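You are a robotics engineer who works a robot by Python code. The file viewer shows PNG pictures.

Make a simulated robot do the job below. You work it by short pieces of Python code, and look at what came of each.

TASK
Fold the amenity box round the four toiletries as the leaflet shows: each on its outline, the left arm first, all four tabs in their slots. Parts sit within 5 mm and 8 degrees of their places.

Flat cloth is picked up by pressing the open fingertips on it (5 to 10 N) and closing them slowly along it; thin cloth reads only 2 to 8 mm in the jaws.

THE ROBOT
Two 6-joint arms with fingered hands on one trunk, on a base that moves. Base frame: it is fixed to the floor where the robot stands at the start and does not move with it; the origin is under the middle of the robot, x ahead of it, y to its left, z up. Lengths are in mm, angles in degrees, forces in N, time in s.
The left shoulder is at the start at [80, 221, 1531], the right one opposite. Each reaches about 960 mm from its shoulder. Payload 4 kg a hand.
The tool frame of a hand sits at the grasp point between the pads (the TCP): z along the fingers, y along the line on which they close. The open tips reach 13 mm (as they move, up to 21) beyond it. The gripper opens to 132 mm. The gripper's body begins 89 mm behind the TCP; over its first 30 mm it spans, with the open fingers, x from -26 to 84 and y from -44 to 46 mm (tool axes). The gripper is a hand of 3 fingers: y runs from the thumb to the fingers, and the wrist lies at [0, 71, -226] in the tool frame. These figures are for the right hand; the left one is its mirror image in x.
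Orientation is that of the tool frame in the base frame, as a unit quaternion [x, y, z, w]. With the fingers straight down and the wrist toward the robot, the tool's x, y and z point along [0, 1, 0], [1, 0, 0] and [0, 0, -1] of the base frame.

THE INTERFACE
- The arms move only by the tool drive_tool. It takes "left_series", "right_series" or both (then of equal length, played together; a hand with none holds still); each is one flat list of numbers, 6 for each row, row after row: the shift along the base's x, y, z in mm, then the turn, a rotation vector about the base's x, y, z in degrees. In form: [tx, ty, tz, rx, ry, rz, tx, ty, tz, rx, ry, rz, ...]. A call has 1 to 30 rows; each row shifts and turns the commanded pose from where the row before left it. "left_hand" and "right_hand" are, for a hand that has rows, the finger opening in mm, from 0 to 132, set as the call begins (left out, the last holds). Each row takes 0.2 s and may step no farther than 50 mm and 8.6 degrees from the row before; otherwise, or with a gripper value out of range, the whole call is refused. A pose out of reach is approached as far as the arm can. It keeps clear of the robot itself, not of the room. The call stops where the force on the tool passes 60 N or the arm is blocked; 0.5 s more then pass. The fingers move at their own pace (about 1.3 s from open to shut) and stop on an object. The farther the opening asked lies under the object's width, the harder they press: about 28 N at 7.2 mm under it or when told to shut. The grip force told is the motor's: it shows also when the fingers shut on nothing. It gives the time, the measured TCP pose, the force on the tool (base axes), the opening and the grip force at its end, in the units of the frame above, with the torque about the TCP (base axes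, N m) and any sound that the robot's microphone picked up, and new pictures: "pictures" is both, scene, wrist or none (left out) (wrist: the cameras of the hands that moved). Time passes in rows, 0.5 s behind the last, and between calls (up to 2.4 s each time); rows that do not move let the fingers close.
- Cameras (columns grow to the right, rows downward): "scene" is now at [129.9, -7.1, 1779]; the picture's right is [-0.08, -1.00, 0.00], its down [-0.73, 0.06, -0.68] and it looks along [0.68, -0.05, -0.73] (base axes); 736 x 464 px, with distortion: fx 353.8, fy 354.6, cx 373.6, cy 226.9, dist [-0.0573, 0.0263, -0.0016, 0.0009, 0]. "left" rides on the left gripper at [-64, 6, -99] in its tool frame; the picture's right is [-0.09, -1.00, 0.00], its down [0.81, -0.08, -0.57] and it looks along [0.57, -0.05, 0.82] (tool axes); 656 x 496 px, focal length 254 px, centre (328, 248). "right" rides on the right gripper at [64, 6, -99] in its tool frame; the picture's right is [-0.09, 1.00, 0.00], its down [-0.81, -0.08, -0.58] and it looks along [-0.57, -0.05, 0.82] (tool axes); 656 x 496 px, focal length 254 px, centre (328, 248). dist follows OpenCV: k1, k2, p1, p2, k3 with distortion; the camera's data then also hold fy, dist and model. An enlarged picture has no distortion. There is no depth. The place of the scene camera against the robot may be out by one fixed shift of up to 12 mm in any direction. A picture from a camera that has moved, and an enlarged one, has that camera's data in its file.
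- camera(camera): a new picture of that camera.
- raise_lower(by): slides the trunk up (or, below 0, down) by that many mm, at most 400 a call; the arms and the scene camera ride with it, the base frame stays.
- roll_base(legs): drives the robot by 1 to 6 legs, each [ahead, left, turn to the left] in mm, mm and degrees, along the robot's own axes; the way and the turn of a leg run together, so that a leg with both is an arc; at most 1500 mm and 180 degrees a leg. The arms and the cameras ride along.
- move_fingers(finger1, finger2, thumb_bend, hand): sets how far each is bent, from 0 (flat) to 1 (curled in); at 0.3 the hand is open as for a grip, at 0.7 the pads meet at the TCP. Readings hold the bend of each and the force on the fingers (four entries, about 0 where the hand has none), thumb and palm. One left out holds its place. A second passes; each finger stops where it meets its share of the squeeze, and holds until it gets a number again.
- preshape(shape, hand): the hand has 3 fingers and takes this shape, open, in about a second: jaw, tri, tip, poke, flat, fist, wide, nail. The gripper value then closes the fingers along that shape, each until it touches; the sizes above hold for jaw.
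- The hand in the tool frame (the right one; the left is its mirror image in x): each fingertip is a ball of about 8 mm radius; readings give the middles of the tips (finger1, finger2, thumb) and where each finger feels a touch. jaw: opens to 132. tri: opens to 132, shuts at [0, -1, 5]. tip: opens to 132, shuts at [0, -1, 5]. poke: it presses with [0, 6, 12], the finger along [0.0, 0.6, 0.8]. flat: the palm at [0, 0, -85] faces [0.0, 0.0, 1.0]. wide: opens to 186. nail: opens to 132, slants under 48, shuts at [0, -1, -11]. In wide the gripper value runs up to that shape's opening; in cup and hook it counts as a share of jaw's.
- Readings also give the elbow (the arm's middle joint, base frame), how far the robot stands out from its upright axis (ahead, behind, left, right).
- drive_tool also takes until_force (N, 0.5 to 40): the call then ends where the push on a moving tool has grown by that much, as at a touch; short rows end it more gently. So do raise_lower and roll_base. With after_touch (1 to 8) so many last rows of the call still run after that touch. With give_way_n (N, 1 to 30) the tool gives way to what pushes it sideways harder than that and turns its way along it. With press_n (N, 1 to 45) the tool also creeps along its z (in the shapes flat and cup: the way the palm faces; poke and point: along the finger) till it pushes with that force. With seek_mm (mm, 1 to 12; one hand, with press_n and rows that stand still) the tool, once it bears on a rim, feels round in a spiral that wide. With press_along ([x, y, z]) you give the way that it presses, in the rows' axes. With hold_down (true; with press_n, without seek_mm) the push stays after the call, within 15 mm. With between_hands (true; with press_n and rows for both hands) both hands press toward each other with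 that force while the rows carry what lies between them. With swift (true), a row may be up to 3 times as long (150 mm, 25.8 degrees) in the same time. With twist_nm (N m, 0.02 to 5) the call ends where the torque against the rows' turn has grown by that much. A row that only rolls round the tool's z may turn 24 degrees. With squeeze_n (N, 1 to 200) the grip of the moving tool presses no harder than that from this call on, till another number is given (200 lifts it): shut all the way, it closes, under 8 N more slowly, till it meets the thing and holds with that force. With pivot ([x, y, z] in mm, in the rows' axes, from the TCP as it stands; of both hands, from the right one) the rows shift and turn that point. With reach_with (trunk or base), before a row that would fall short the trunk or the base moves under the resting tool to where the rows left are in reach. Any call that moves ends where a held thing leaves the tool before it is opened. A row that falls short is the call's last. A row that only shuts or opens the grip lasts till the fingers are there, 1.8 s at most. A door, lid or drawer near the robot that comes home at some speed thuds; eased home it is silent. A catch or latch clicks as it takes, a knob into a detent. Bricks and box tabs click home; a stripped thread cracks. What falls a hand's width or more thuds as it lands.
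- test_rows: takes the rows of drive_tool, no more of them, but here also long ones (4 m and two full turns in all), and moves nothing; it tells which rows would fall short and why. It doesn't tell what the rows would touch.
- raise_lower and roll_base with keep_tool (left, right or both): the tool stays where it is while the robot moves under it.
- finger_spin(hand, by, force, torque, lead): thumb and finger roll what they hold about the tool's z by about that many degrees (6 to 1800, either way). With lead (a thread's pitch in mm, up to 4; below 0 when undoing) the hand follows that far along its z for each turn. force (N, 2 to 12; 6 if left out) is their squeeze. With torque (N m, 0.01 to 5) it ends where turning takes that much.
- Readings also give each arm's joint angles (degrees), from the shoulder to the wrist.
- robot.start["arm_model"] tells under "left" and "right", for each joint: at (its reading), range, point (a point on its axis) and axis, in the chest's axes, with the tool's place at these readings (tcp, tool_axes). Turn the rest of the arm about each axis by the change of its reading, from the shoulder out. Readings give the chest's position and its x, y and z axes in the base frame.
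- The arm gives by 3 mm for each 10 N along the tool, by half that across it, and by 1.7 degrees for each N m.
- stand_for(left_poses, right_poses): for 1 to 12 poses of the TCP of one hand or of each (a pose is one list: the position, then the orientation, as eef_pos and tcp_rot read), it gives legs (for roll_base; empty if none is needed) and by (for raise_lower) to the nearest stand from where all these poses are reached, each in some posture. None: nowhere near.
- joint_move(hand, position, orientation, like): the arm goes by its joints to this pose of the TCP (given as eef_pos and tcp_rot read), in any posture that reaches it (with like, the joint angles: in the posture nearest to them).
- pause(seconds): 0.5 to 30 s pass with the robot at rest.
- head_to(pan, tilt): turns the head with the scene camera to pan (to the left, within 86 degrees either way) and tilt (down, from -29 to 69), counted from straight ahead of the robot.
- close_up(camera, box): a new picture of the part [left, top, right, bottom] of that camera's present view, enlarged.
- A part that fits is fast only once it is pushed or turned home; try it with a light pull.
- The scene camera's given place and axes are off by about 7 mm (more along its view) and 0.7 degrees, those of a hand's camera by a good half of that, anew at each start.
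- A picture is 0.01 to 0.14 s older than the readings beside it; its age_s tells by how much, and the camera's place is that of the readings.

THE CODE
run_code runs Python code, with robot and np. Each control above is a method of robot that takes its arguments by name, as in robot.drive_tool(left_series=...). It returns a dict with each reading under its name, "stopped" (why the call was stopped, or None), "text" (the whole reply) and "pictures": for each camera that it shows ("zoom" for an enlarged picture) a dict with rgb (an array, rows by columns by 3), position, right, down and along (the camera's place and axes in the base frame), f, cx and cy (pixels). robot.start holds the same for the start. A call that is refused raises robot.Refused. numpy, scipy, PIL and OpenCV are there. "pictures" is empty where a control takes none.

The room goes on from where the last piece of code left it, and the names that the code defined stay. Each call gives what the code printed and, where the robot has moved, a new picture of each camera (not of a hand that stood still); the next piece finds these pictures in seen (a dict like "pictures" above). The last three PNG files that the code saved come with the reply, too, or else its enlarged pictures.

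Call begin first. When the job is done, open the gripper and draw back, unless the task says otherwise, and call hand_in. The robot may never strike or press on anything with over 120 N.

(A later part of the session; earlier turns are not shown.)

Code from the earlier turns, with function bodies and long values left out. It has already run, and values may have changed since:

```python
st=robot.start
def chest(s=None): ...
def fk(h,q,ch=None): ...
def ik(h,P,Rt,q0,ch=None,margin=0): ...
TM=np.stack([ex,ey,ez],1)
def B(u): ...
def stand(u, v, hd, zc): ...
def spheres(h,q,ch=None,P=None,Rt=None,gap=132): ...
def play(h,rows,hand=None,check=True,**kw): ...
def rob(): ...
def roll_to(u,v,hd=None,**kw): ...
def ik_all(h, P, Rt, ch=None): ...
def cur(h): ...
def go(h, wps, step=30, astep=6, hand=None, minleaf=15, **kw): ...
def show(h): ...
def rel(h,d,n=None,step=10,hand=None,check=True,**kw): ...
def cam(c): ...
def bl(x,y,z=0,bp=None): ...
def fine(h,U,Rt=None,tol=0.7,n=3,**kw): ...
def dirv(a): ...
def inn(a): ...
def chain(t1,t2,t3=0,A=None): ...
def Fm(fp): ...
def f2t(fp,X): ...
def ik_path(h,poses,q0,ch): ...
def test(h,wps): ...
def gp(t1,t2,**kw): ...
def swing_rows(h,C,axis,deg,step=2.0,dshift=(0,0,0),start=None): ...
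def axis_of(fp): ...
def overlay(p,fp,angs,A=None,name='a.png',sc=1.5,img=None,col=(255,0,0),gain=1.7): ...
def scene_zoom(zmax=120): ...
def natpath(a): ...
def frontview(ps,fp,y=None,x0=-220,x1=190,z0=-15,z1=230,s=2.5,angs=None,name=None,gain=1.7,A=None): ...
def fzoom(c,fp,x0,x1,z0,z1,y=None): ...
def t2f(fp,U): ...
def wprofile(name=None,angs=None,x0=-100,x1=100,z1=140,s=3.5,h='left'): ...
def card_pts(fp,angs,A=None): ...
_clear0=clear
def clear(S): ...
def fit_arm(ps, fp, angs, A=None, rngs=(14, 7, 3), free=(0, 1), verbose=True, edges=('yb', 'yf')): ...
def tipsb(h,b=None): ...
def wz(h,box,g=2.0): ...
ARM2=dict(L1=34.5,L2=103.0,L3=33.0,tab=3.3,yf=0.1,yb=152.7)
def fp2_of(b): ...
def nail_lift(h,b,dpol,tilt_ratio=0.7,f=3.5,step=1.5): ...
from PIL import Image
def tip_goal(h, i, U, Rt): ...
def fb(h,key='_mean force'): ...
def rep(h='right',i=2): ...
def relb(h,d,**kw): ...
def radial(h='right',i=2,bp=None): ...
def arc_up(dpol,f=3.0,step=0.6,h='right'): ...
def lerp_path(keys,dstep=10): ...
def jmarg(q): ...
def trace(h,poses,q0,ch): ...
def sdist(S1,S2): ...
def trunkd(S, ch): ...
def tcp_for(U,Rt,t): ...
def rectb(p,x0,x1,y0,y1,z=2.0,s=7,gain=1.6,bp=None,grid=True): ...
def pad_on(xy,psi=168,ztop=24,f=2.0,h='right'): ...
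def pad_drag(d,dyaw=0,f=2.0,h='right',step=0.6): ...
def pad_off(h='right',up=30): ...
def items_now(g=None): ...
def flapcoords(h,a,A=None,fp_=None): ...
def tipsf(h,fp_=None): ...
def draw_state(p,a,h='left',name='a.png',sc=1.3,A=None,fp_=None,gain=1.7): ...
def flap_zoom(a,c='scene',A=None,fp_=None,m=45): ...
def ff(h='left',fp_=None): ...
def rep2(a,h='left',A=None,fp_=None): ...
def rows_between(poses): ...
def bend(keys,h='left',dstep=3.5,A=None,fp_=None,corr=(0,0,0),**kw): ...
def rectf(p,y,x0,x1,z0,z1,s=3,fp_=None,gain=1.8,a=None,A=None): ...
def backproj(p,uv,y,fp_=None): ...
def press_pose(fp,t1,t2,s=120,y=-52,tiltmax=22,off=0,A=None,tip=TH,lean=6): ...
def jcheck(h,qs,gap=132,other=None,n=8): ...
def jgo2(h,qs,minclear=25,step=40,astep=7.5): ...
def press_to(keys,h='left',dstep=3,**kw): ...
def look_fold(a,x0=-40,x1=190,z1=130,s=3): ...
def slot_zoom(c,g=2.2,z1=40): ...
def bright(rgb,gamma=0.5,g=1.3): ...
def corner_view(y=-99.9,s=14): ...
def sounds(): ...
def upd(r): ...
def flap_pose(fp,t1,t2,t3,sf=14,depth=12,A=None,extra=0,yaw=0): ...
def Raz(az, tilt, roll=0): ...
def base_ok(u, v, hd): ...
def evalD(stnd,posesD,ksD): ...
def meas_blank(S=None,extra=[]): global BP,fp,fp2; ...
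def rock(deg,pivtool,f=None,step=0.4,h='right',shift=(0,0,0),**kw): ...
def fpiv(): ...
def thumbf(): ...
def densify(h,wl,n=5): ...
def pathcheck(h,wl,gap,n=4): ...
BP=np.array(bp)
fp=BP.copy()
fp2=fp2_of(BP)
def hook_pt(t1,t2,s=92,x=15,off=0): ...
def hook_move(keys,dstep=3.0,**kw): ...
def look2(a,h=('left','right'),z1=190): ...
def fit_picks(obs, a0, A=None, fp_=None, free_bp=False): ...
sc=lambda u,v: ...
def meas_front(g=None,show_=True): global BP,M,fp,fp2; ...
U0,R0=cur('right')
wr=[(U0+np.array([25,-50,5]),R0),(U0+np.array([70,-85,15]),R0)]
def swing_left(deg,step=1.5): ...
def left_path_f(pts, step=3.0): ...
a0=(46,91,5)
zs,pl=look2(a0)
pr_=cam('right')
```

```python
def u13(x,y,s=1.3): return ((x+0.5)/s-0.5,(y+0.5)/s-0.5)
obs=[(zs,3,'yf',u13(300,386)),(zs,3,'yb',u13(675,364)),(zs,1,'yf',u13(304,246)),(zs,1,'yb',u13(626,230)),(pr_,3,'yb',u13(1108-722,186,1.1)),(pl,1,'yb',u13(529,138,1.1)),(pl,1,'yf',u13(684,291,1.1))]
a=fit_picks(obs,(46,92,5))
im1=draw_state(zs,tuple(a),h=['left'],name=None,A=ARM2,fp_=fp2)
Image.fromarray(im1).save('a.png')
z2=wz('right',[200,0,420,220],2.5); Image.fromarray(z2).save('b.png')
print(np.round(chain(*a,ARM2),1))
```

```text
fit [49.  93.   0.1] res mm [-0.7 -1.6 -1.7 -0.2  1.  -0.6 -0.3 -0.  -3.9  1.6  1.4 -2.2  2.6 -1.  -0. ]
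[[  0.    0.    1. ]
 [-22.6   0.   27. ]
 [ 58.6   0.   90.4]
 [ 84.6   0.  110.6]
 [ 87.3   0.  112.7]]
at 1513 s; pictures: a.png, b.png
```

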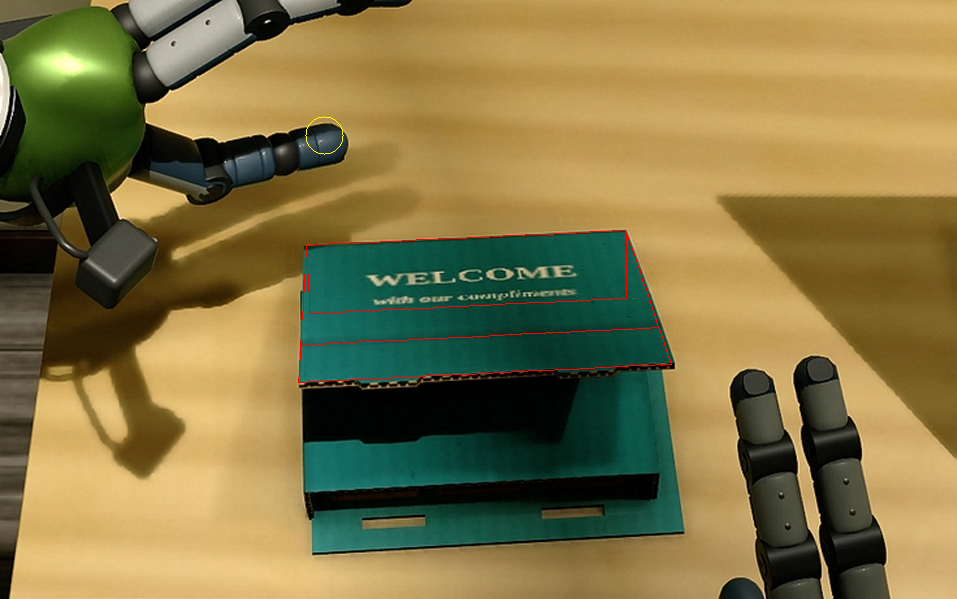

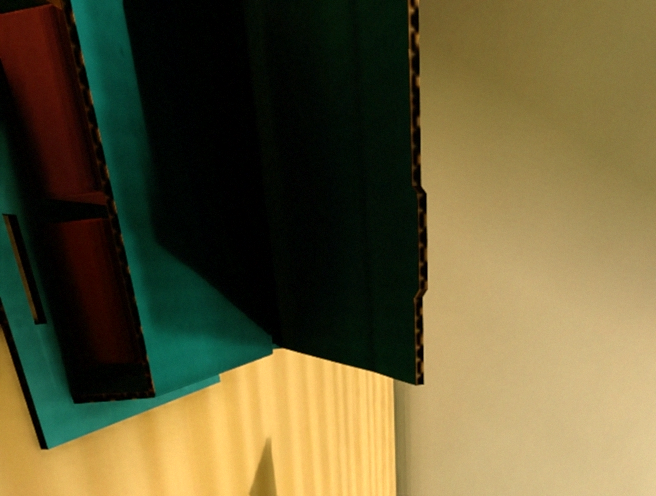

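```python
AR=(49,93,0)
CARD=np.vstack([card_pts(fp,(90,90,90)),card_pts(fp2,AR,ARM2)])
RHold=Raz(-12,77)
th=np.array(st['right_fingertips'][2]); print(th,st['right_fingertips'])
Uh=tcp_for(bl(112,-72,33+9),RHold,th); print(Uh)
keys=[(49,93,0),(94,50,0),(80,25,0),(80,25,120)]
wp=[flap_pose(fp2,*k,A=ARM2,sf=16,depth=11.5,yaw=25) for k in lerp_path(keys,15)]
def evalstand(s,wp=wp,Uh=Uh,RH=RHold,verbose=False):
    ch=stand(*s); out=[]
    qr=ik_all('right',B(Uh),RH,ch)
    qr=sorted(qr,key=lambda q:np.abs(q-np.array(st['right_joint angles'])).sum())
    for q0 in ik_all('left',B(wp[0][0]),wp[0][1],ch):
        qs,ok=trace('left',wp,q0,ch)
        if not qs: continue
        Ss=[spheres('left',q,ch,gap=10) for q in qs]
        SR=spheres('right',qr[0],ch,gap=104) if qr else None
        out.append((ok,len(qs),round(min(jmarg(q) for q in qs)),min(_clear0(S)['table'] for S in Ss),round(min(trunkd(S,ch) for S in Ss)),round(min(sdist(S,SR)[0] for S in Ss)) if qr else None,np.round(qs[0]).tolist(),np.round(qs[-1]).tolist()))
    print(s,'R',[(np.round(q).tolist(),round(jmarg(q)),round(trunkd(spheres('right',q,ch),ch))) for q in qr[:1]])
    for o in out: print('    ',o)
for s in [(-30,-407,0,1420),(-30,-407,0,1450),(20,-407,0,1430),(70,-407,0,1430),(-30,-450,0,1420)]:
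    evalstand(s)
```

```text
[ -0.9 -61.3   3.9] [[12.7, 103.2, -13.2], [-11.1, 103.6, -13.6], [-0.9, -61.3, 3.9]]
[234.32  69.4  922.81]
(-30, -407, 0, 1420) R [([24.0, -25.0, 0.0, 118.0, 23.0, -63.0, -41.0], 29, 174)]
     (True, 18, 10, 25, 226, 52, [-29.0, -0.0, 0.0, 95.0, 42.0, -79.0, -19.0], [-33.0, -3.0, 0.0, 78.0, 96.0, -9.0, -139.0])
     (False, 8, 2, 70, 228, 52, [-29.0, 0.0, 0.0, 95.0, -138.0, 79.0, 161.0], [-27.0, 2.0, 0.0, 97.0, -133.0, 89.0, 170.0])
(-30, -407, 0, 1450) R [([24.0, -25.0, 0.0, 112.0, 24.0, -59.0, -43.0], 35, 175)]
     (True, 18, 2, 25, 226, 52, [-29.0, 0.0, 0.0, 89.0, 43.0, -75.0, -23.0], [-33.0, -1.0, 0.0, 71.0, 127.0, -11.0, -170.0])
     (False, 8, 6, 70, 228, 52, [-29.0, 0.0, 0.0, 89.0, -137.0, 75.0, 157.0], [-27.0, 2.0, 0.0, 92.0, -132.0, 86.0, 166.0])
(20, -407, 0, 1430) R [([11.0, -28.0, 0.0, 118.0, 16.0, -56.0, -28.0], 29, 203)]
     (True, 18, 5, 25, 232, 52, [-22.0, -3.0, 0.0, 96.0, 44.0, -83.0, -26.0], [-25.0, -6.0, 0.0, 80.0, 98.0, -16.0, -143.0])
     (False, 8, 7, 70, 233, 52, [-22.0, -3.0, 0.0, 96.0, -136.0, 83.0, 154.0], [-21.0, -1.0, 0.0, 99.0, -132.0, 93.0, 165.0])
(70, -407, 0, 1430) R [([-4.0, -28.0, 0.0, 118.0, 6.0, -53.0, -11.0], 29, 225)]
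     (False, 9, 6, 70, 233, 52, [-14.0, -6.0, 0.0, 99.0, 45.0, -88.0, -31.0], [-11.0, 5.0, 0.0, 95.0, 55.0, -109.0, -10.0])
     (False, 9, 2, 70, 233, 52, [-14.0, -6.0, 0.0, 99.0, -135.0, 88.0, 149.0], [-11.0, 5.0, 0.0, 95.0, -125.0, 109.0, 170.0])
(-30, -450, 0, 1420) R [([20.0, -19.0, 0.0, 114.0, 21.0, -63.0, -36.0], 33, 191)]
     (True, 18, 10, 25, 229, 52, [-26.0, 6.0, 0.0, 88.0, 43.0, -80.0, -22.0], [-29.0, 3.0, 0.0, 72.0, 97.0, -12.0, -141.0])
     (False, 8, 5, 70, 231, 52, [-26.0, 6.0, 0.0, 88.0, -137.0, 80.0, 158.0], [-25.0, 8.0, 0.0, 90.0, -132.0, 90.0, 167.0])
at 1513 s; pictures: none, as the robot has not moved
```

```python
rel('left',(-30,10,15),step=10)
roll_to(-30,-407,keep_tool='right')
show('left');show('right');print(chest(),st['left_elbow'] if 'left_elbow' in st else [k for k in st if 'elbow' in k])
```

```text
roll None [ 118.7 -396.9   -0.2]
left U [  52.23  147.73 1034.5 ] z [0.905, 0.362, -0.226] y [0.213, 0.075, 0.974] F [-0.58  0.07 -1.2 ] gap 102.0 grip 0.0 stop None q [5.0, 4.0, 0.0, 110.0, 36.0, -100.0, -63.0]
right U [306.11 -16.83 937.8 ] z [-0.207, 0.953, -0.223] y [-0.052, 0.216, 0.975] F [ 0.16 -0.12  0.6 ] gap 150.8 grip 0.0 stop None q [6.0, -44.0, 0.0, 129.0, 14.0, -50.0, -24.0]
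(array([ 147.8, -102.3, 1418.8]), array([[ 0.79, -0.61,  0.  ],
       [ 0.61,  0.79,  0.  ],
       [-0.  ,  0.  ,  1.  ]])) [124.4, 163.3, 1047.2]
at 1516 s; pictures: scene, right, left
```

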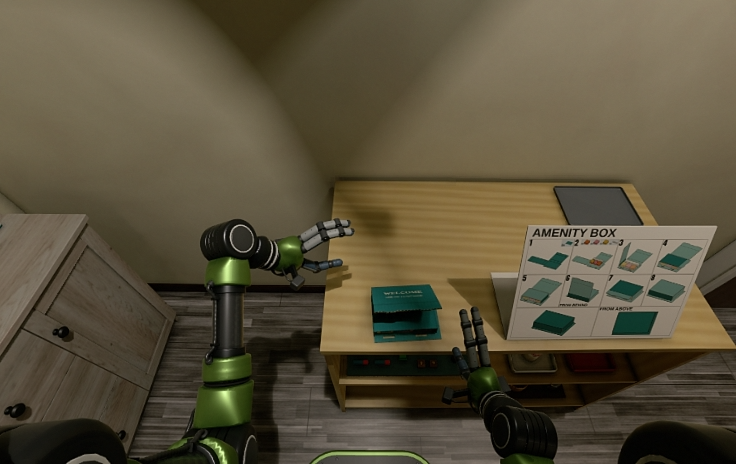

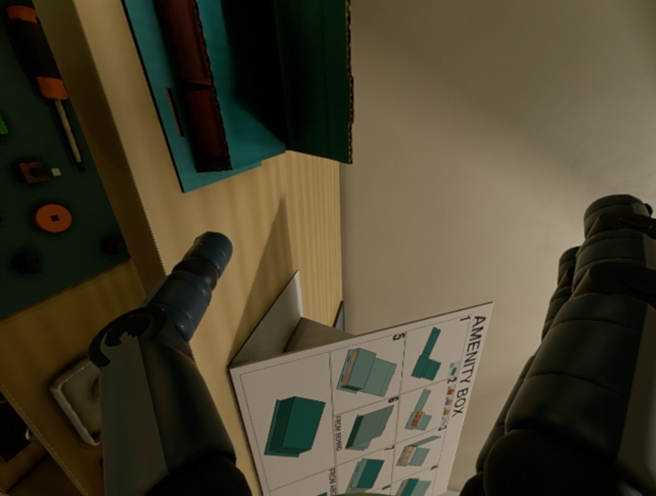

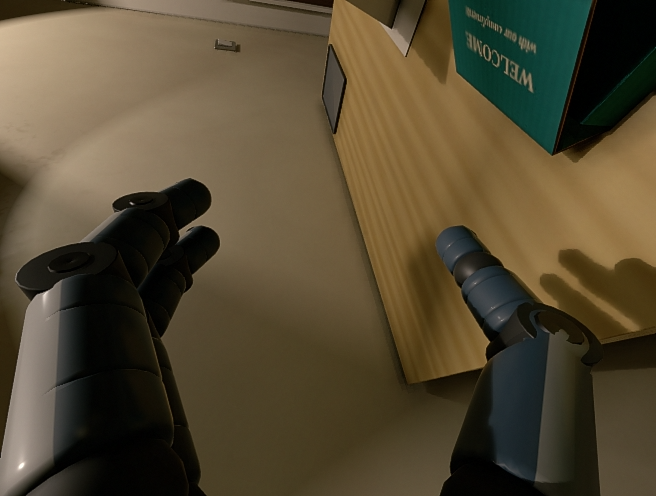

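```python
print(np.round(tipsb('right'),1))
roll_to(-30,-407)
show('left');show('right');print(np.round(tipsb('right'),1))
z=meas_front(); print(BP)
```

```text
[[ 161.  -145.   221.1]
 [ 184.6 -141.8  221.7]
 [ 178.2 -162.6   57. ]]
roll None [ -36.6 -409.6   -0.1]
left U [-100.77  136.44 1035.3 ] z [0.905, 0.363, -0.223] y [0.21, 0.075, 0.975] F [-0.29  0.6  -0.5 ] gap 102.0 grip 0.1 stop None q [5.0, 4.0, 0.0, 110.0, 36.0, -100.0, -63.0]
right U [153.78 -27.75 937.3 ] z [-0.204, 0.953, -0.224] y [-0.053, 0.218, 0.975] F [0.2 0.1 0.6] gap 150.8 grip 0.0 stop None q [6.0, -44.0, 0.0, 129.0, 14.0, -50.0, -24.0]
[[   8.2 -145.6  220.6]
 [  31.8 -142.5  221.2]
 [  25.6 -163.5   56.5]]
blank [120.55, 125.78, 4.01] n 48 med 0.07
[120.55 125.78   4.01]
at 1518 s; pictures: scene, right, left, c.png
```

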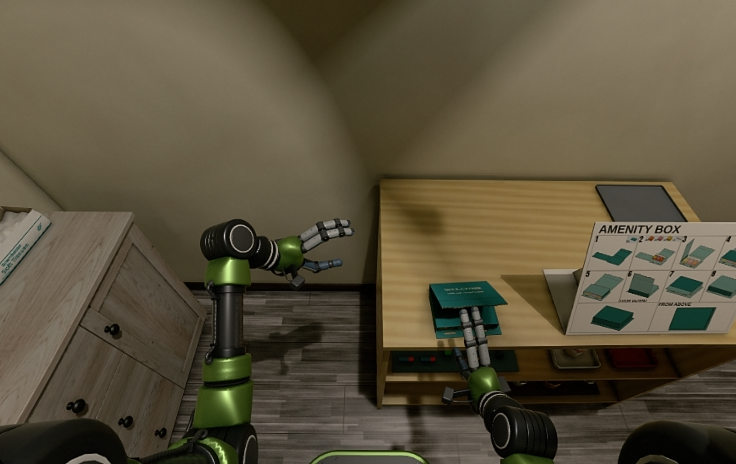

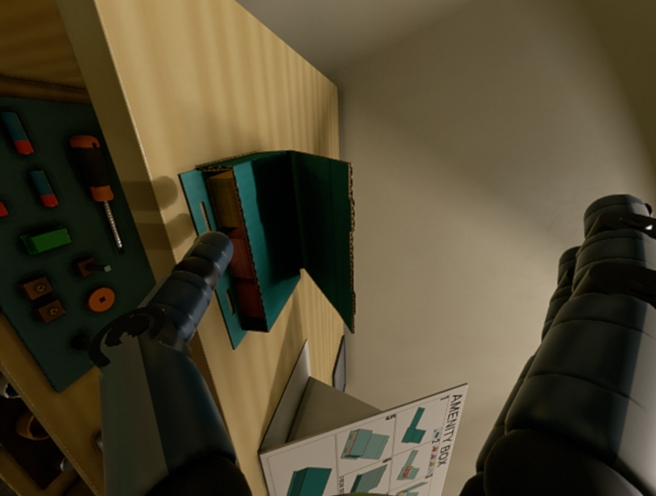

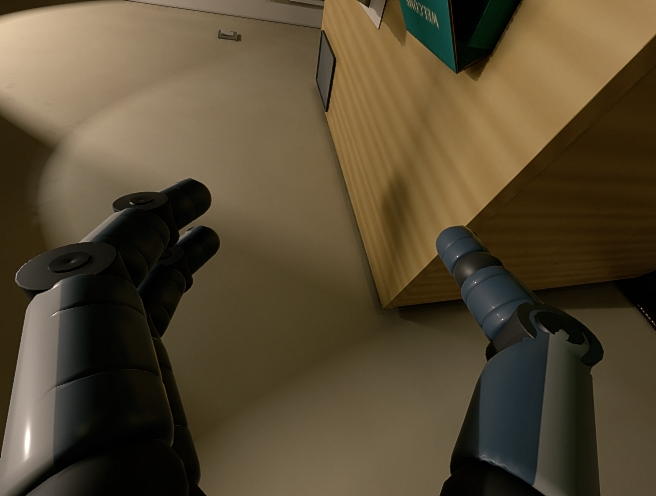

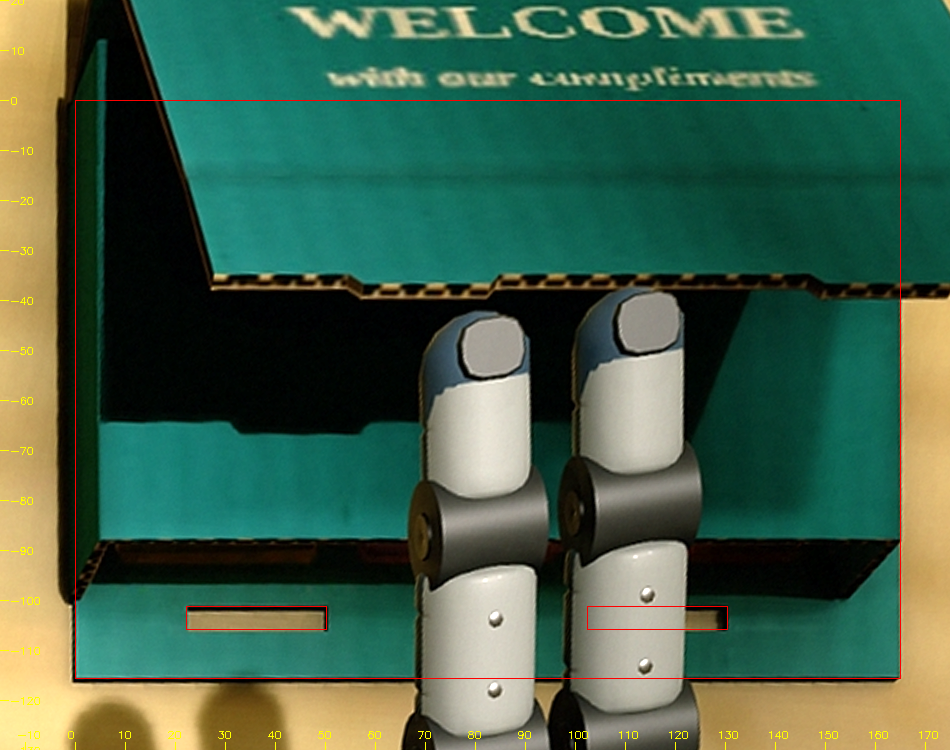

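```python
CARD=np.vstack([card_pts(fp,(90,90,90)),card_pts(fp2,AR,ARM2)])
KW=dict(sf=16,depth=11.5,yaw=25)
Ug,Rg=flap_pose(fp2,*AR,A=ARM2,**KW)
zg=TM.T@Rg[:,2]
Upre=Ug-50*zg
print(Ug,Upre)
pathcheck('left',[(Upre-30*zg,Rg),(Upre,Rg)],50,n=3)
th=np.array(st['right_fingertips'][2])
RHold=Raz(-12,77)
U1=tcp_for(bl(122,-160,54),RHold,th);U2=tcp_for(bl(112,-72,52),RHold,th)
pathcheck('right',[(U1,RHold),(U2,RHold)],104,n=3)
```

```text
[132.7   53.65 921.8 ] [ 88.66  33.87 934.81]
[ -46.   98. 1004.] [ -2.  -1.   0. 111.  37. -98. -49.] m 17 {'leaf': 494, 'wall': 461, 'table': 149, 'card': 190} arm 223 tr 244
[  8.  60. 974.] [-11.  -5.   0. 109.  40. -94. -36.] m 21 {'leaf': 444, 'wall': 492, 'table': 105, 'card': 126} arm 160 tr 234
[ 62.  22. 943.] [-20.  -8.   0. 106.  44. -87. -23.] m 28 {'leaf': 393, 'wall': 524, 'table': 78, 'card': 82} arm 95 tr 234
[ 71.  26. 940.] [-21.  -7.   0. 105.  43. -86. -22.] m 29 {'leaf': 384, 'wall': 520, 'table': 75, 'card': 73} arm 91 tr 234
[ 80.  30. 937.] [-23.  -6.   0. 103.  43. -85. -22.] m 30 {'leaf': 374, 'wall': 516, 'table': 73, 'card': 64} arm 86 tr 233
[ 89.  34. 935.] [-24.  -5.   0. 102.  43. -84. -21.] m 31 {'leaf': 365, 'wall': 512, 'table': 70, 'card': 56} arm 83 tr 233
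True (5, 'every row is in reach')
[186. -24. 936.] [ 20. -41.   0. 128.  23. -56. -40.] m 19 {'leaf': 249, 'wall': 597, 'table': 62, 'card': 79} arm 281 tr 181
[218. -20. 936.] [ 32. -38.   0. 127.  28. -63. -52.] m 20 {'leaf': 218, 'wall': 593, 'table': 59, 'card': 78} arm 256 tr 147
[250. -16. 935.] [ 41. -35.   0. 125.  31. -70. -59.] m 22 {'leaf': 188, 'wall': 589, 'table': 56, 'card': 76} arm 234 tr 118
[245.  13. 934.] [ 34. -31.   0. 123.  28. -67. -51.] m 24 {'leaf': 182, 'wall': 560, 'table': 42, 'card': 48} arm 258 tr 143
[240.  42. 933.] [ 28. -28.   0. 121.  25. -66. -45.] m 26 {'leaf': 180, 'wall': 531, 'table': 40, 'card': 23} arm 275 tr 162
[234.  71. 933.] [ 23. -24.   0. 119.  23. -65. -40.] m 28 {'leaf': 175, 'wall': 502, 'table': 39, 'card': 8} arm 285 tr 177
True (2, "right hand would fall short: row 1, 2 (row 1: the arm would meet the robot's body; short by 90.0 mm and 0.0 degrees; the last pose is in reach with the trunk moved by -100.0 mm; with reach_with the robot looks for a place from whi")
at 1518 s; pictures: scene
```

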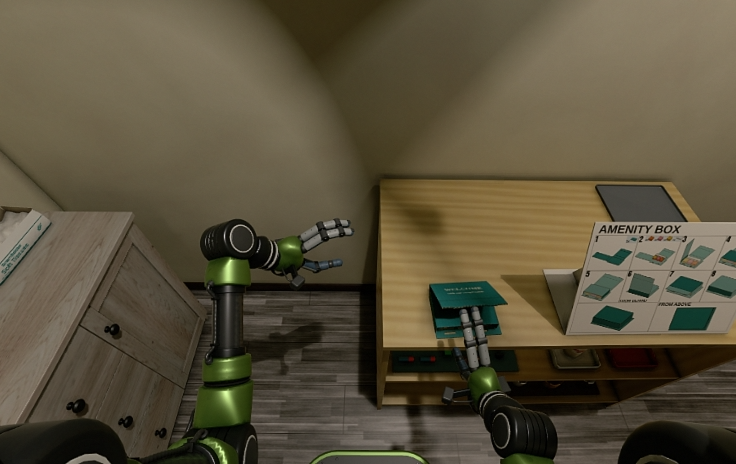

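```python
wp=[flap_pose(fp2,*k,A=ARM2,**KW) for k in lerp_path(keys,15)]
qs,ok=trace('left',wp,[-29,0,0,95,42,-79,-19],chest()); print(ok)
for q in qs: print(np.round(q))
SsL=[spheres('left',q,gap=10) for q in qs]
for az in (-12,-5,0,5,10):
  for x in (112,125):
    RH=Raz(az,77)
    U1=tcp_for(bl(40,-120,56),RH,th);U2=tcp_for(bl(x,-72,42),RH,th)
    q,e=ik('right',B(U2),RH,st['right_joint angles'])
    SR=spheres('right',q,gap=104)
    print(az,x,np.round(q),[round(sdist(S,SR)[0]) for S in SsL[::3]],test('right',[(U1,RH),(U2,RH)])[1][:120])
```

```text
True
[-28.   1.   0.  94.  42. -79. -19.]
[-29.   1.   0.  95.  42. -79. -19.]
[-29.  -0.   0.  96.  42. -78. -19.]
[-30.  -1.   0.  96.  42. -78. -18.]
[-30.  -2.   0.  97.  41. -78. -18.]
[-31.  -2.   0.  98.  41. -77. -18.]
[-31.  -3.   0.  99.  41. -77. -18.]
[-27.   3.   0.  96.  47. -89. -10.]
[-24.  10.   0.  89.  55. -98.  -2.]
[ -21.   18.    0.   79.   62. -105.    5.]
[-23.  13.   0.  87.  54. -99.  -4.]
[-25.   8.   0.  93.  46. -90. -13.]
[-27.   4.   0.  96.  39. -79. -22.]
[-29.   0.   0.  97.  33. -66. -31.]
[-31.  -3.   0.  96.  29. -51. -40.]
[-32.  -4.   0.  92.  28. -35. -50.]
[-33.  -4.   0.  86.  35. -19. -68.]
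[ -33.   -1.    0.   77.   95.   -9. -138.]
-12 112 [ 23. -24.   0. 117.  23. -64. -40.] [69, 59, 51, 91, 91, 73] right hand would fall short: row 2 (row 2: the arm would meet the robot's body; short by 76.0 mm and 0.0 degrees; the la
-12 125 [ 26. -23.   0. 116.  24. -65. -43.] [78, 69, 61, 104, 99, 86] right hand would fall short: row 2 (row 2: the arm would meet the robot's body; short by 88.0 mm and 0.0 degrees; anothe
-5 112 [ 18. -26.   0. 118.  16. -59. -27.] [56, 46, 38, 88, 79, 60] right hand would fall short: row 2 (row 2: the arm would meet the robot's body; short by 31.0 mm and 0.0 degrees; the la
-5 125 [ 21. -25.   0. 118.  18. -60. -31.] [65, 55, 48, 95, 86, 73] right hand would fall short: row 2 (row 2: the arm would meet the robot's body; short by 49.0 mm and 0.0 degrees; the la
0 112 [ 14. -27.   0. 119.  10. -56. -17.] [47, 37, 29, 79, 69, 51] every row is in reach
0 125 [ 17. -26.   0. 118.  12. -57. -21.] [55, 46, 39, 85, 76, 64] right hand would fall short: row 3 (row 3: the arm would meet the robot's body; short by 23.0 mm and 0.0 degrees; the la
5 112 [  9. -27.   0. 119.   3. -55.  -5.] [38, 28, 21, 70, 59, 44] every row is in reach
5 125 [ 13. -26.   0. 119.   6. -56.  -9.] [46, 37, 30, 76, 66, 56] every row is in reach
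10 112 [  4. -27.   0. 119.  -4. -55.   7.] [29, 19, 13, 60, 50, 37] every row is in reach
10 125 [  8. -27.   0. 119.  -1. -55.   2.] [37, 28, 22, 66, 56, 49] every row is in reach
at 1518 s; pictures: scene
```

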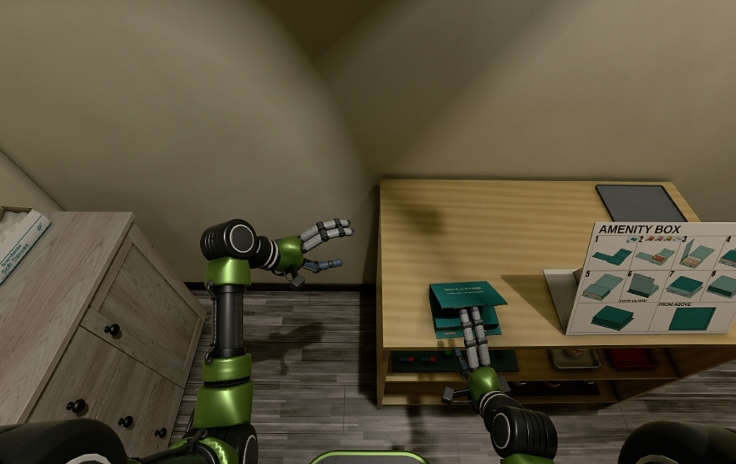

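```python
ch=chest()
for q in ([14,-27,0,119,10,-56,-17],[17,-26,0,118,12,-57,-21],[6,-44,0,129,14,-50,-24],[13,-26,0,119,6,-56,-9]):
    q=np.array(q,float); _,_,pts=fk('right',q,ch); print(q[:2],np.round(ch[1].T@(pts[3]-ch[0])),round(trunkd(spheres('right',q),ch)))
U2=tcp_for(bl(118,-72,42),Raz(-10,77),th)
for s in [(0,-450,0,1420),(10,-470,0,1410),(0,-490,0,1400),(20,-500,0,1400),(0,-520,0,1400)]:
    evalstand(s,wp=wp,Uh=U2,RH=Raz(-10,77))
    c_=stand(*s); q,e=ik('right',B(U2),Raz(-10,77),st['right_joint angles'],c_); _,_,pts=fk('right',q,c_); print('   elbow',np.round(c_[1].T@(pts[3]-c_[0])))
```

```text
[ 14. -27.] [ -57. -188. -351.] 196
[ 17. -26.] [ -49. -183. -354.] 189
[  6. -44.] [-157. -196. -297.] 212
[ 13. -26.] [ -51. -192. -354.] 198
(0, -450, 0, 1420) R [([13.0, -20.0, 0.0, 114.0, 16.0, -60.0, -27.0], 33, 200)]
     (True, 18, 7, 25, 232, 52, [-22.0, 4.0, 0.0, 90.0, 44.0, -83.0, -25.0], [-25.0, 1.0, 0.0, 74.0, 93.0, -16.0, -138.0])
     (False, 8, 7, 70, 233, 52, [-22.0, 4.0, 0.0, 90.0, -136.0, 83.0, 155.0], [-21.0, 6.0, 0.0, 92.0, -132.0, 93.0, 165.0])
   elbow [ -17. -199. -365.]
(10, -470, 0, 1410) R [([10.0, -18.0, 0.0, 114.0, 14.0, -62.0, -23.0], 33, 207)]
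     (True, 18, 6, 25, 234, 52, [-20.0, 6.0, 0.0, 89.0, 44.0, -85.0, -26.0], [-23.0, 3.0, 0.0, 74.0, 88.0, -18.0, -133.0])
     (False, 8, 7, 70, 237, 52, [-20.0, 6.0, 0.0, 89.0, -136.0, 85.0, 154.0], [-19.0, 9.0, 0.0, 90.0, -131.0, 95.0, 165.0])
   elbow [  -1. -207. -369.]
(0, -490, 0, 1400) R [([11.0, -14.0, 0.0, 113.0, 14.0, -64.0, -24.0], 34, 211)]
     (True, 18, 6, 25, 238, 52, [-20.0, 10.0, 0.0, 86.0, 44.0, -85.0, -25.0], [-23.0, 6.0, 0.0, 72.0, 84.0, -18.0, -129.0])
     (False, 8, 7, 70, 241, 52, [-20.0, 10.0, 0.0, 86.0, -136.0, 85.0, 155.0], [-19.0, 12.0, 0.0, 87.0, -131.0, 95.0, 165.0])
   elbow [  21. -210. -372.]
(20, -500, 0, 1400) R [([7.0, -13.0, 0.0, 112.0, 11.0, -64.0, -19.0], 35, 216)]
     (True, 18, 5, 25, 242, 52, [-17.0, 10.0, 0.0, 85.0, 44.0, -87.0, -27.0], [-20.0, 6.0, 0.0, 71.0, 85.0, -21.0, -131.0])
     (False, 9, 0, 70, 246, 52, [-17.0, 10.0, 0.0, 85.0, -136.0, 87.0, 153.0], [-14.0, 21.0, 0.0, 78.0, -125.0, 105.0, 172.0])
   elbow [  27. -215. -373.]
(0, -520, 0, 1400) R [([10.0, -10.0, 0.0, 109.0, 13.0, -65.0, -22.0], 38, 222)]
     (True, 18, 8, 25, 247, 52, [-19.0, 14.0, 0.0, 80.0, 44.0, -85.0, -27.0], [-21.0, 11.0, 0.0, 66.0, 88.0, -20.0, -134.0])
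     (False, 9, 1, 70, 252, 52, [-19.0, 15.0, 0.0, 80.0, -136.0, 85.0, 153.0], [-16.0, 25.0, 0.0, 71.0, -125.0, 103.0, 171.0])
   elbow [  50. -216. -376.]
at 1518 s; pictures: none, as the robot has not moved
```

```python
roll_to(2,-490)
upd(robot.raise_lower(by=float(1402-chest()[0][2])))
print(rob(),chest()[0]); show('left');show('right')
z=meas_front(); print(BP)
RHold=Raz(-10,77)
U1=tcp_for(bl(100,-160,56),RHold,th);U2=tcp_for(bl(118,-72,42),RHold,th)
print(test('right',[(U1,RHold),(U2,RHold)]))
Ug,Rg=flap_pose(fp2,*AR,A=ARM2,**KW); zg=TM.T@Rg[:,2]; Upre=Ug-50*zg
pathcheck('left',[(Upre-30*zg,Rg),(Upre,Rg)],50,n=2)
```

```text
roll None [   6.6 -489.2   -0.2]
(np.float64(6.640132560023773), np.float64(-489.2426071384067), np.float64(-0.20000000000000284)) [   6.4  -67.8 1403.7]
left U [ -59.66   56.62 1018.9 ] z [0.906, 0.359, -0.225] y [0.212, 0.075, 0.974] F [-0.62  0.35 -0.2 ] gap 102.0 grip 0.0 stop None q [5.0, 4.0, 0.0, 110.0, 36.0, -99.0, -63.0]
right U [ 195.03 -107.55  921.4 ] z [-0.205, 0.953, -0.224] y [-0.052, 0.218, 0.974] F [-0.26 -0.18  1.2 ] gap 150.8 grip 0.1 stop None q [6.0, -44.0, 0.0, 129.0, 14.0, -50.0, -24.0]
blank [119.48, 125.25, 4.16] n 63 med 0.01
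[119.48 125.25   4.16]
(2, 'every row is in reach')
[  1.  39. 981.] [ -3.   3.   0. 105.  39. -99. -45.] m 16 {'leaf': 453, 'wall': 516, 'table': 112, 'card': 137} arm 222 tr 254
[ 61.  21. 943.] [-11.   2.   0.  98.  45. -95. -28.] m 20 {'leaf': 394, 'wall': 525, 'table': 78, 'card': 83} arm 158 tr 246
[ 75.  27. 939.] [-13.   4.   0.  96.  45. -93. -27.] m 22 {'leaf': 380, 'wall': 519, 'table': 74, 'card': 69} arm 148 tr 248
[ 88.  33. 935.] [-14.   5.   0.  94.  45. -91. -27.] m 24 {'leaf': 365, 'wall': 513, 'table': 70, 'card': 56} arm 137 tr 249
True (5, 'every row is in reach')
at 1521 s; pictures: scene, right, left, c.png
```

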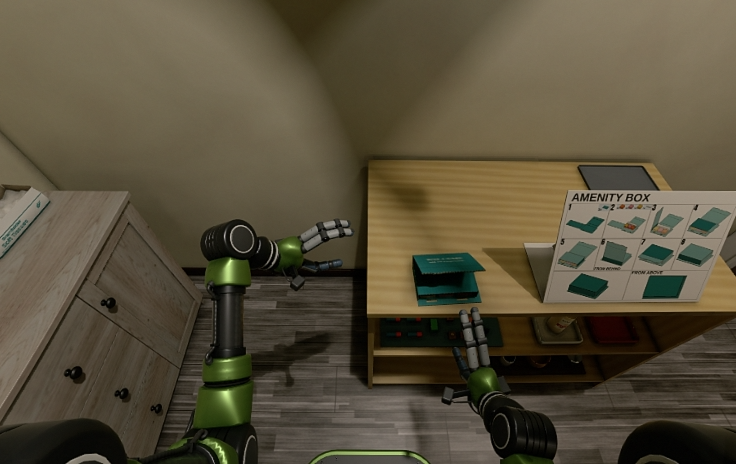

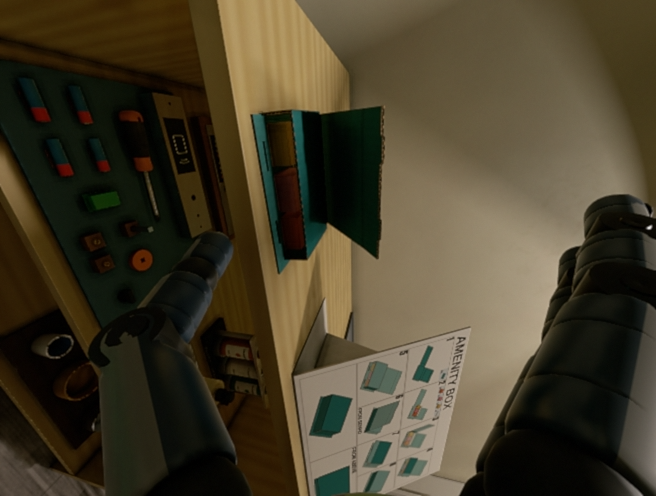

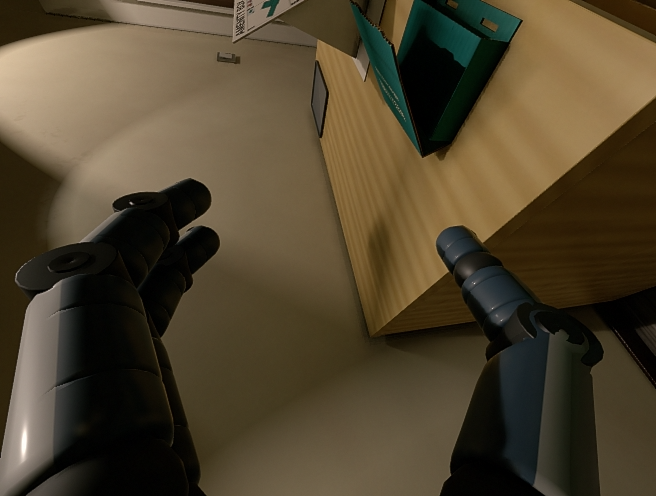

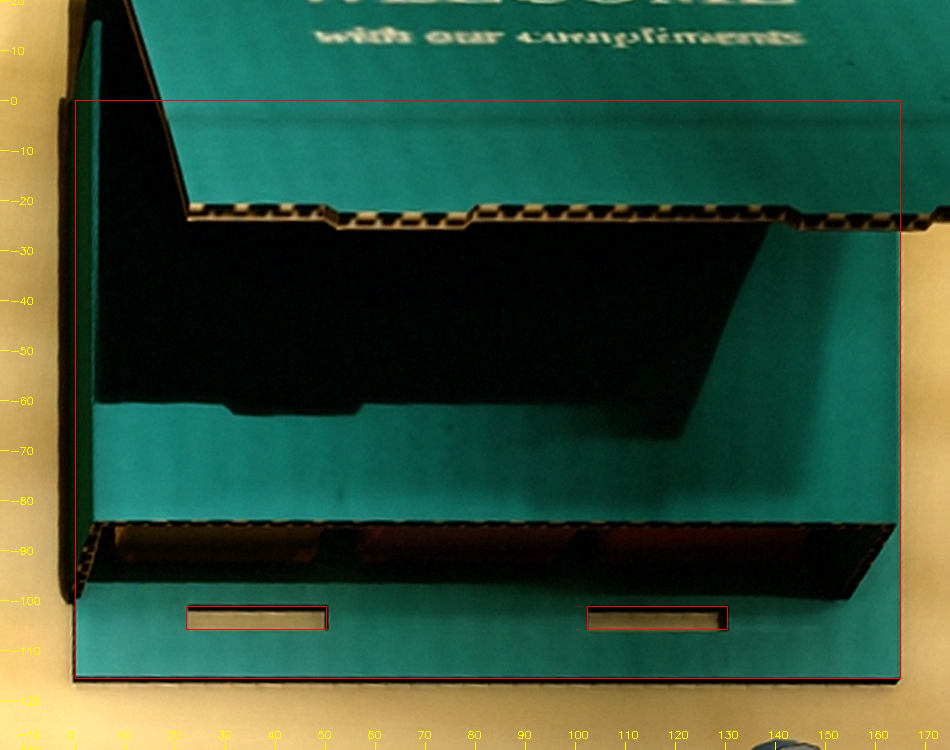

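```python
go('left',[(Upre-30*zg,Rg),(Upre,Rg)],step=25,hand=44)
U2h=tcp_for(bl(118,-72,50),RHold,th)
go('right',[(U1,RHold)],step=25); go('right',[(U2h,RHold)],step=15)
upd(robot.pause(seconds=0.5))
print(np.round(tipsb('right'),1), fb('right'))
print(np.round(flapcoords('left',AR,ARM2,fp2),1))
zs,pl=look2(AR)
Image.fromarray(draw_state(pl,AR,h=['left'],name=None,A=ARM2,fp_=fp2,sc=1.5)).save('c.png')
```

```text
[[101.4 -48.1 214.9]
 [125.1 -46.  215.2]
 [115.9 -67.5  50.7]] [0.4  0.48 0.16]
[[ 48.4 -30.1 -28.5]
 [ 27.4 -29.7 -38.3]
 [ 38.4  31.4 -35. ]]
at 1528 s; pictures: scene, right, left, a.png, b.png, c.png
```

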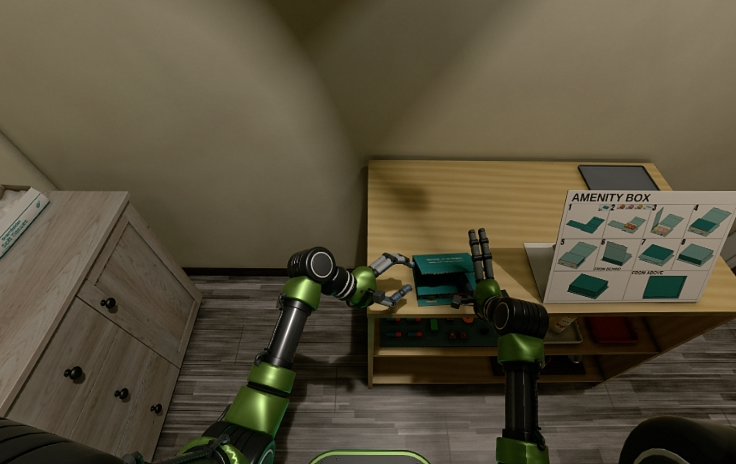

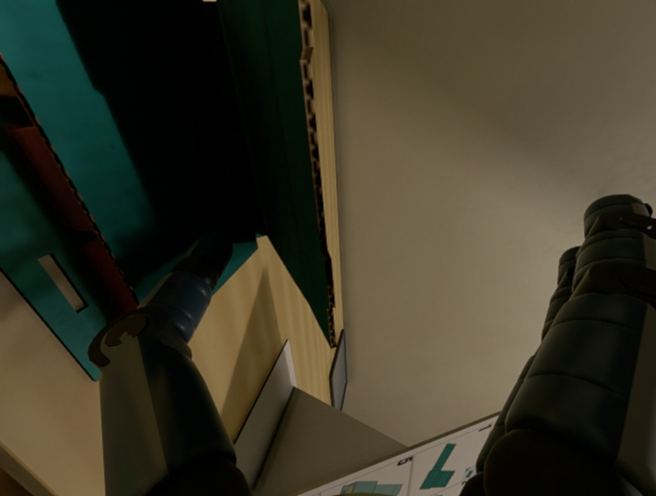

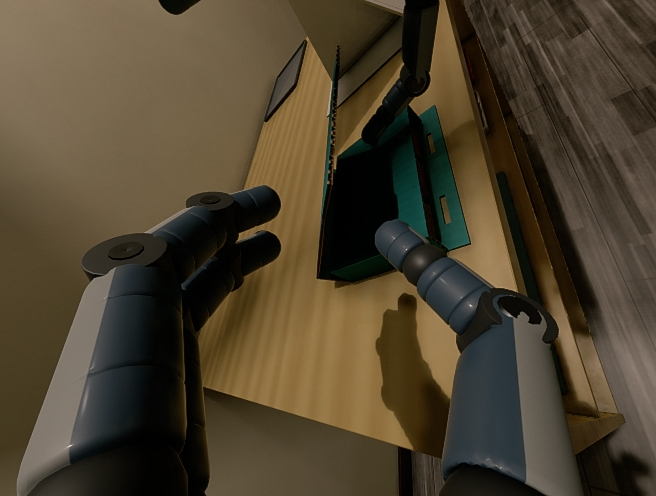

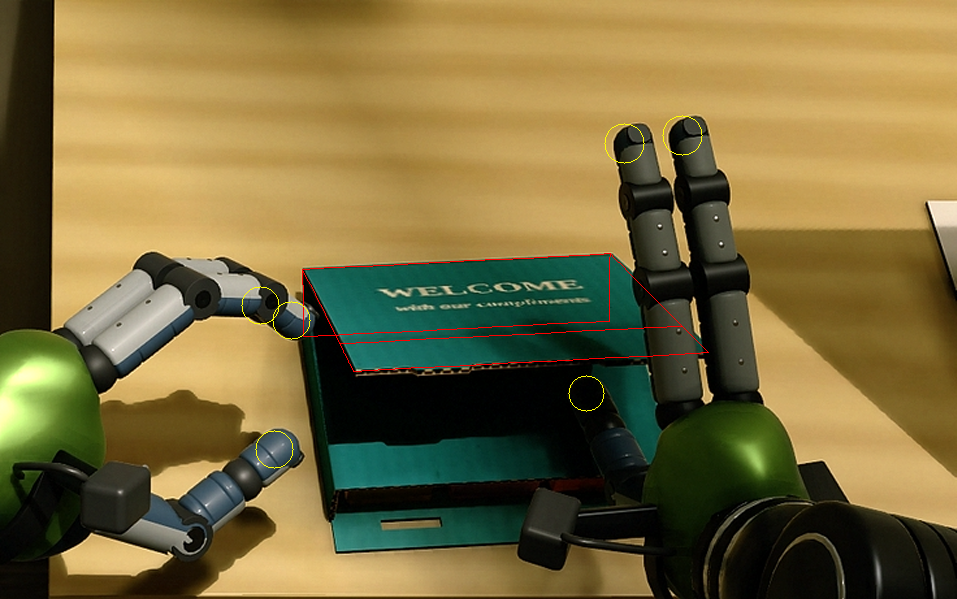

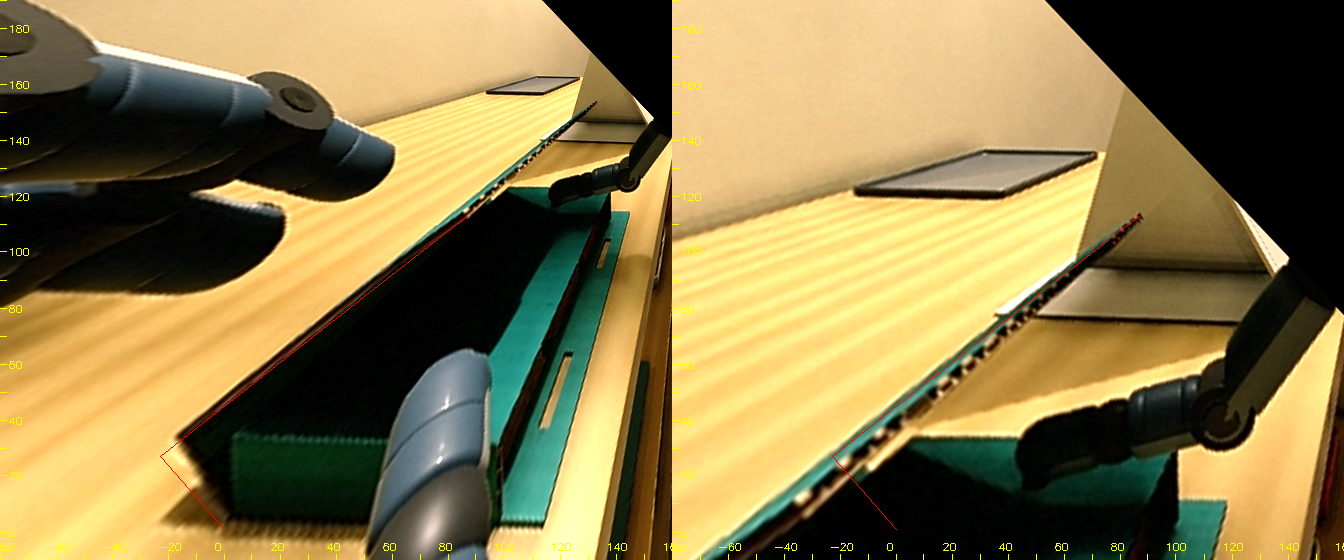

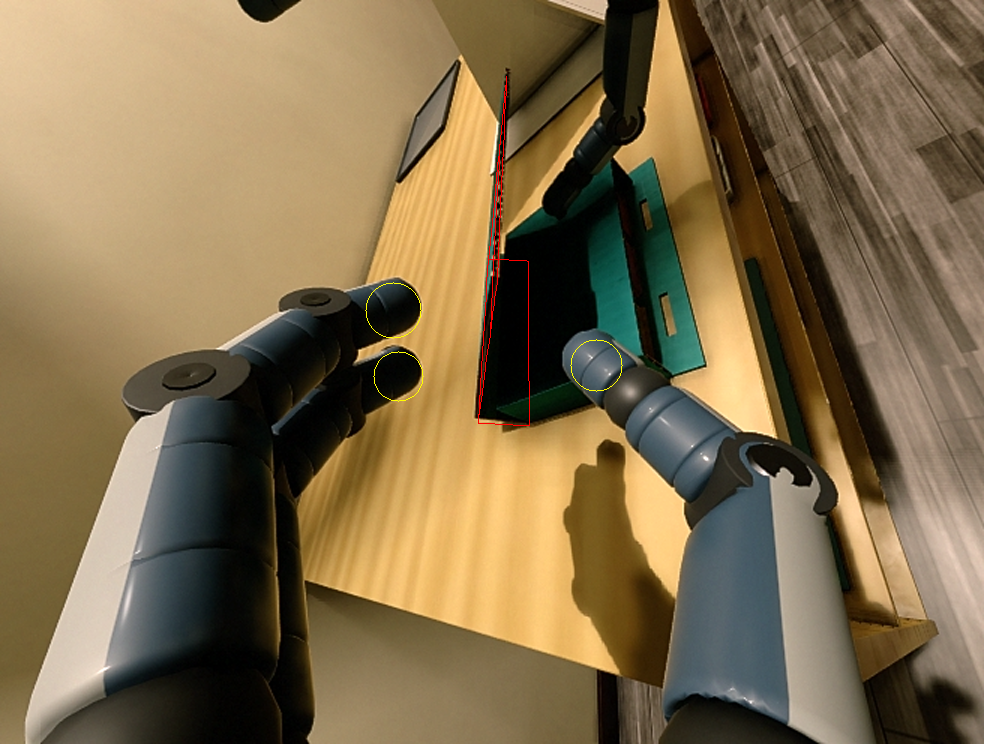

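```python
relb('right',(0,-4,-4),step=3)
rel('right',(0,0,-9),step=1.0,until_force=2,check=False)
upd(robot.pause(seconds=0.5)); rep('right')
play('right',[np.zeros(6)]*10,press_n=13,press_along=[0,0,-1],hold_down=True,check=False)
upd(robot.pause(seconds=0.7)); rep('right')
```

```text
STOP stopped in row 8 (right hand): the force on the tool changed by as much as was asked; the commanded pose now lies on the row's line, as far along as the tool got
tip [114.8, -72.6, 42.2] F [-0.16, 0.06, 0.59] ff [0.0, 0.1, 0.0, 0.1, 0.5, 0.1] touch [None, None, [0.7, -68.5, 6.1]] tiptool [-0.1, -60.1, 4.3]
tip [113.9, -72.2, 40.5] F [0.63, -5.01, 11.31] ff [0.0, 0.0, 0.0, 0.0, 11.6, 0.0] touch [None, None, [0.0, -59.7, 6.8]] tiptool [0.5, -52.8, 4.9]
at 1534 s; pictures: scene, right
```

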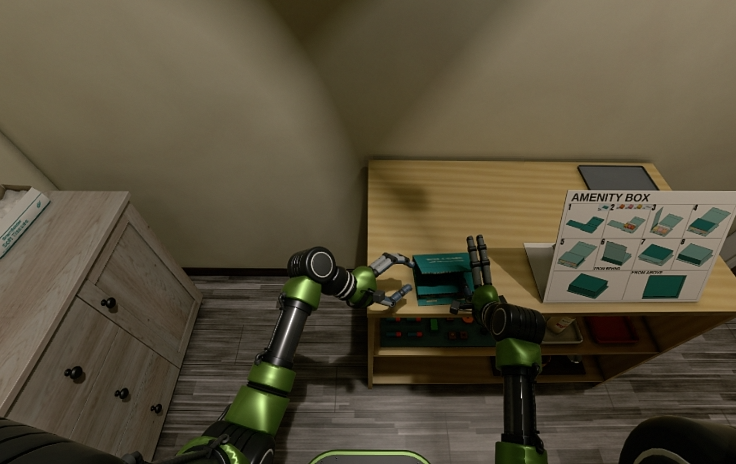

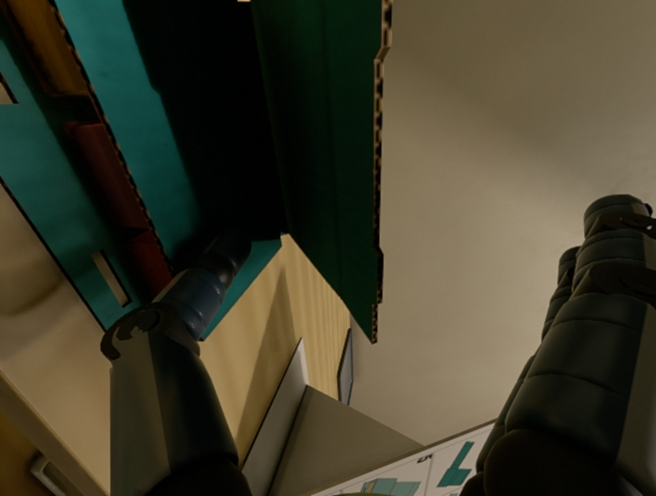

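```python
bp_old=BP.copy()
z=meas_front(); print(BP, BP-bp_old)
Ug,Rg=flap_pose(fp2,*AR,A=ARM2,**KW); zg=TM.T@Rg[:,2]
go('left',[(Ug-20*zg,Rg)],step=10,hand=26)
go('left',[(Ug,Rg)],step=5)
fine('left',Ug,Rg,tol=0.6)
upd(robot.pause(seconds=0.5))
print(np.round(flapcoords('left',AR,ARM2,fp2),1), ff('left',fp2))
pl=cam('left')
Image.fromarray(draw_state(pl,AR,h=['left'],name=None,A=ARM2,fp_=fp2,sc=1.5)).save('b.png')
zf=flap_zoom(AR,A=ARM2,fp_=fp2); draw_state(zf,AR,h=['left'],name='a.png',A=ARM2,fp_=fp2)
```

```text
blank [119.46, 125.55, 4.03] n 23 med 0.00
[119.46 125.55   4.03] [-0.02  0.3  -0.13]
[[ 27.  -22.7  15.6]
 [  5.5 -22.5   5.4]
 [ 17.6  20.4   8.9]] (array([ 0.32, -0.24,  0.46]), array([ 0.02,  0.02, -0.01]))
at 1539 s; pictures: scene, left, c.png, b.png, a.png
```

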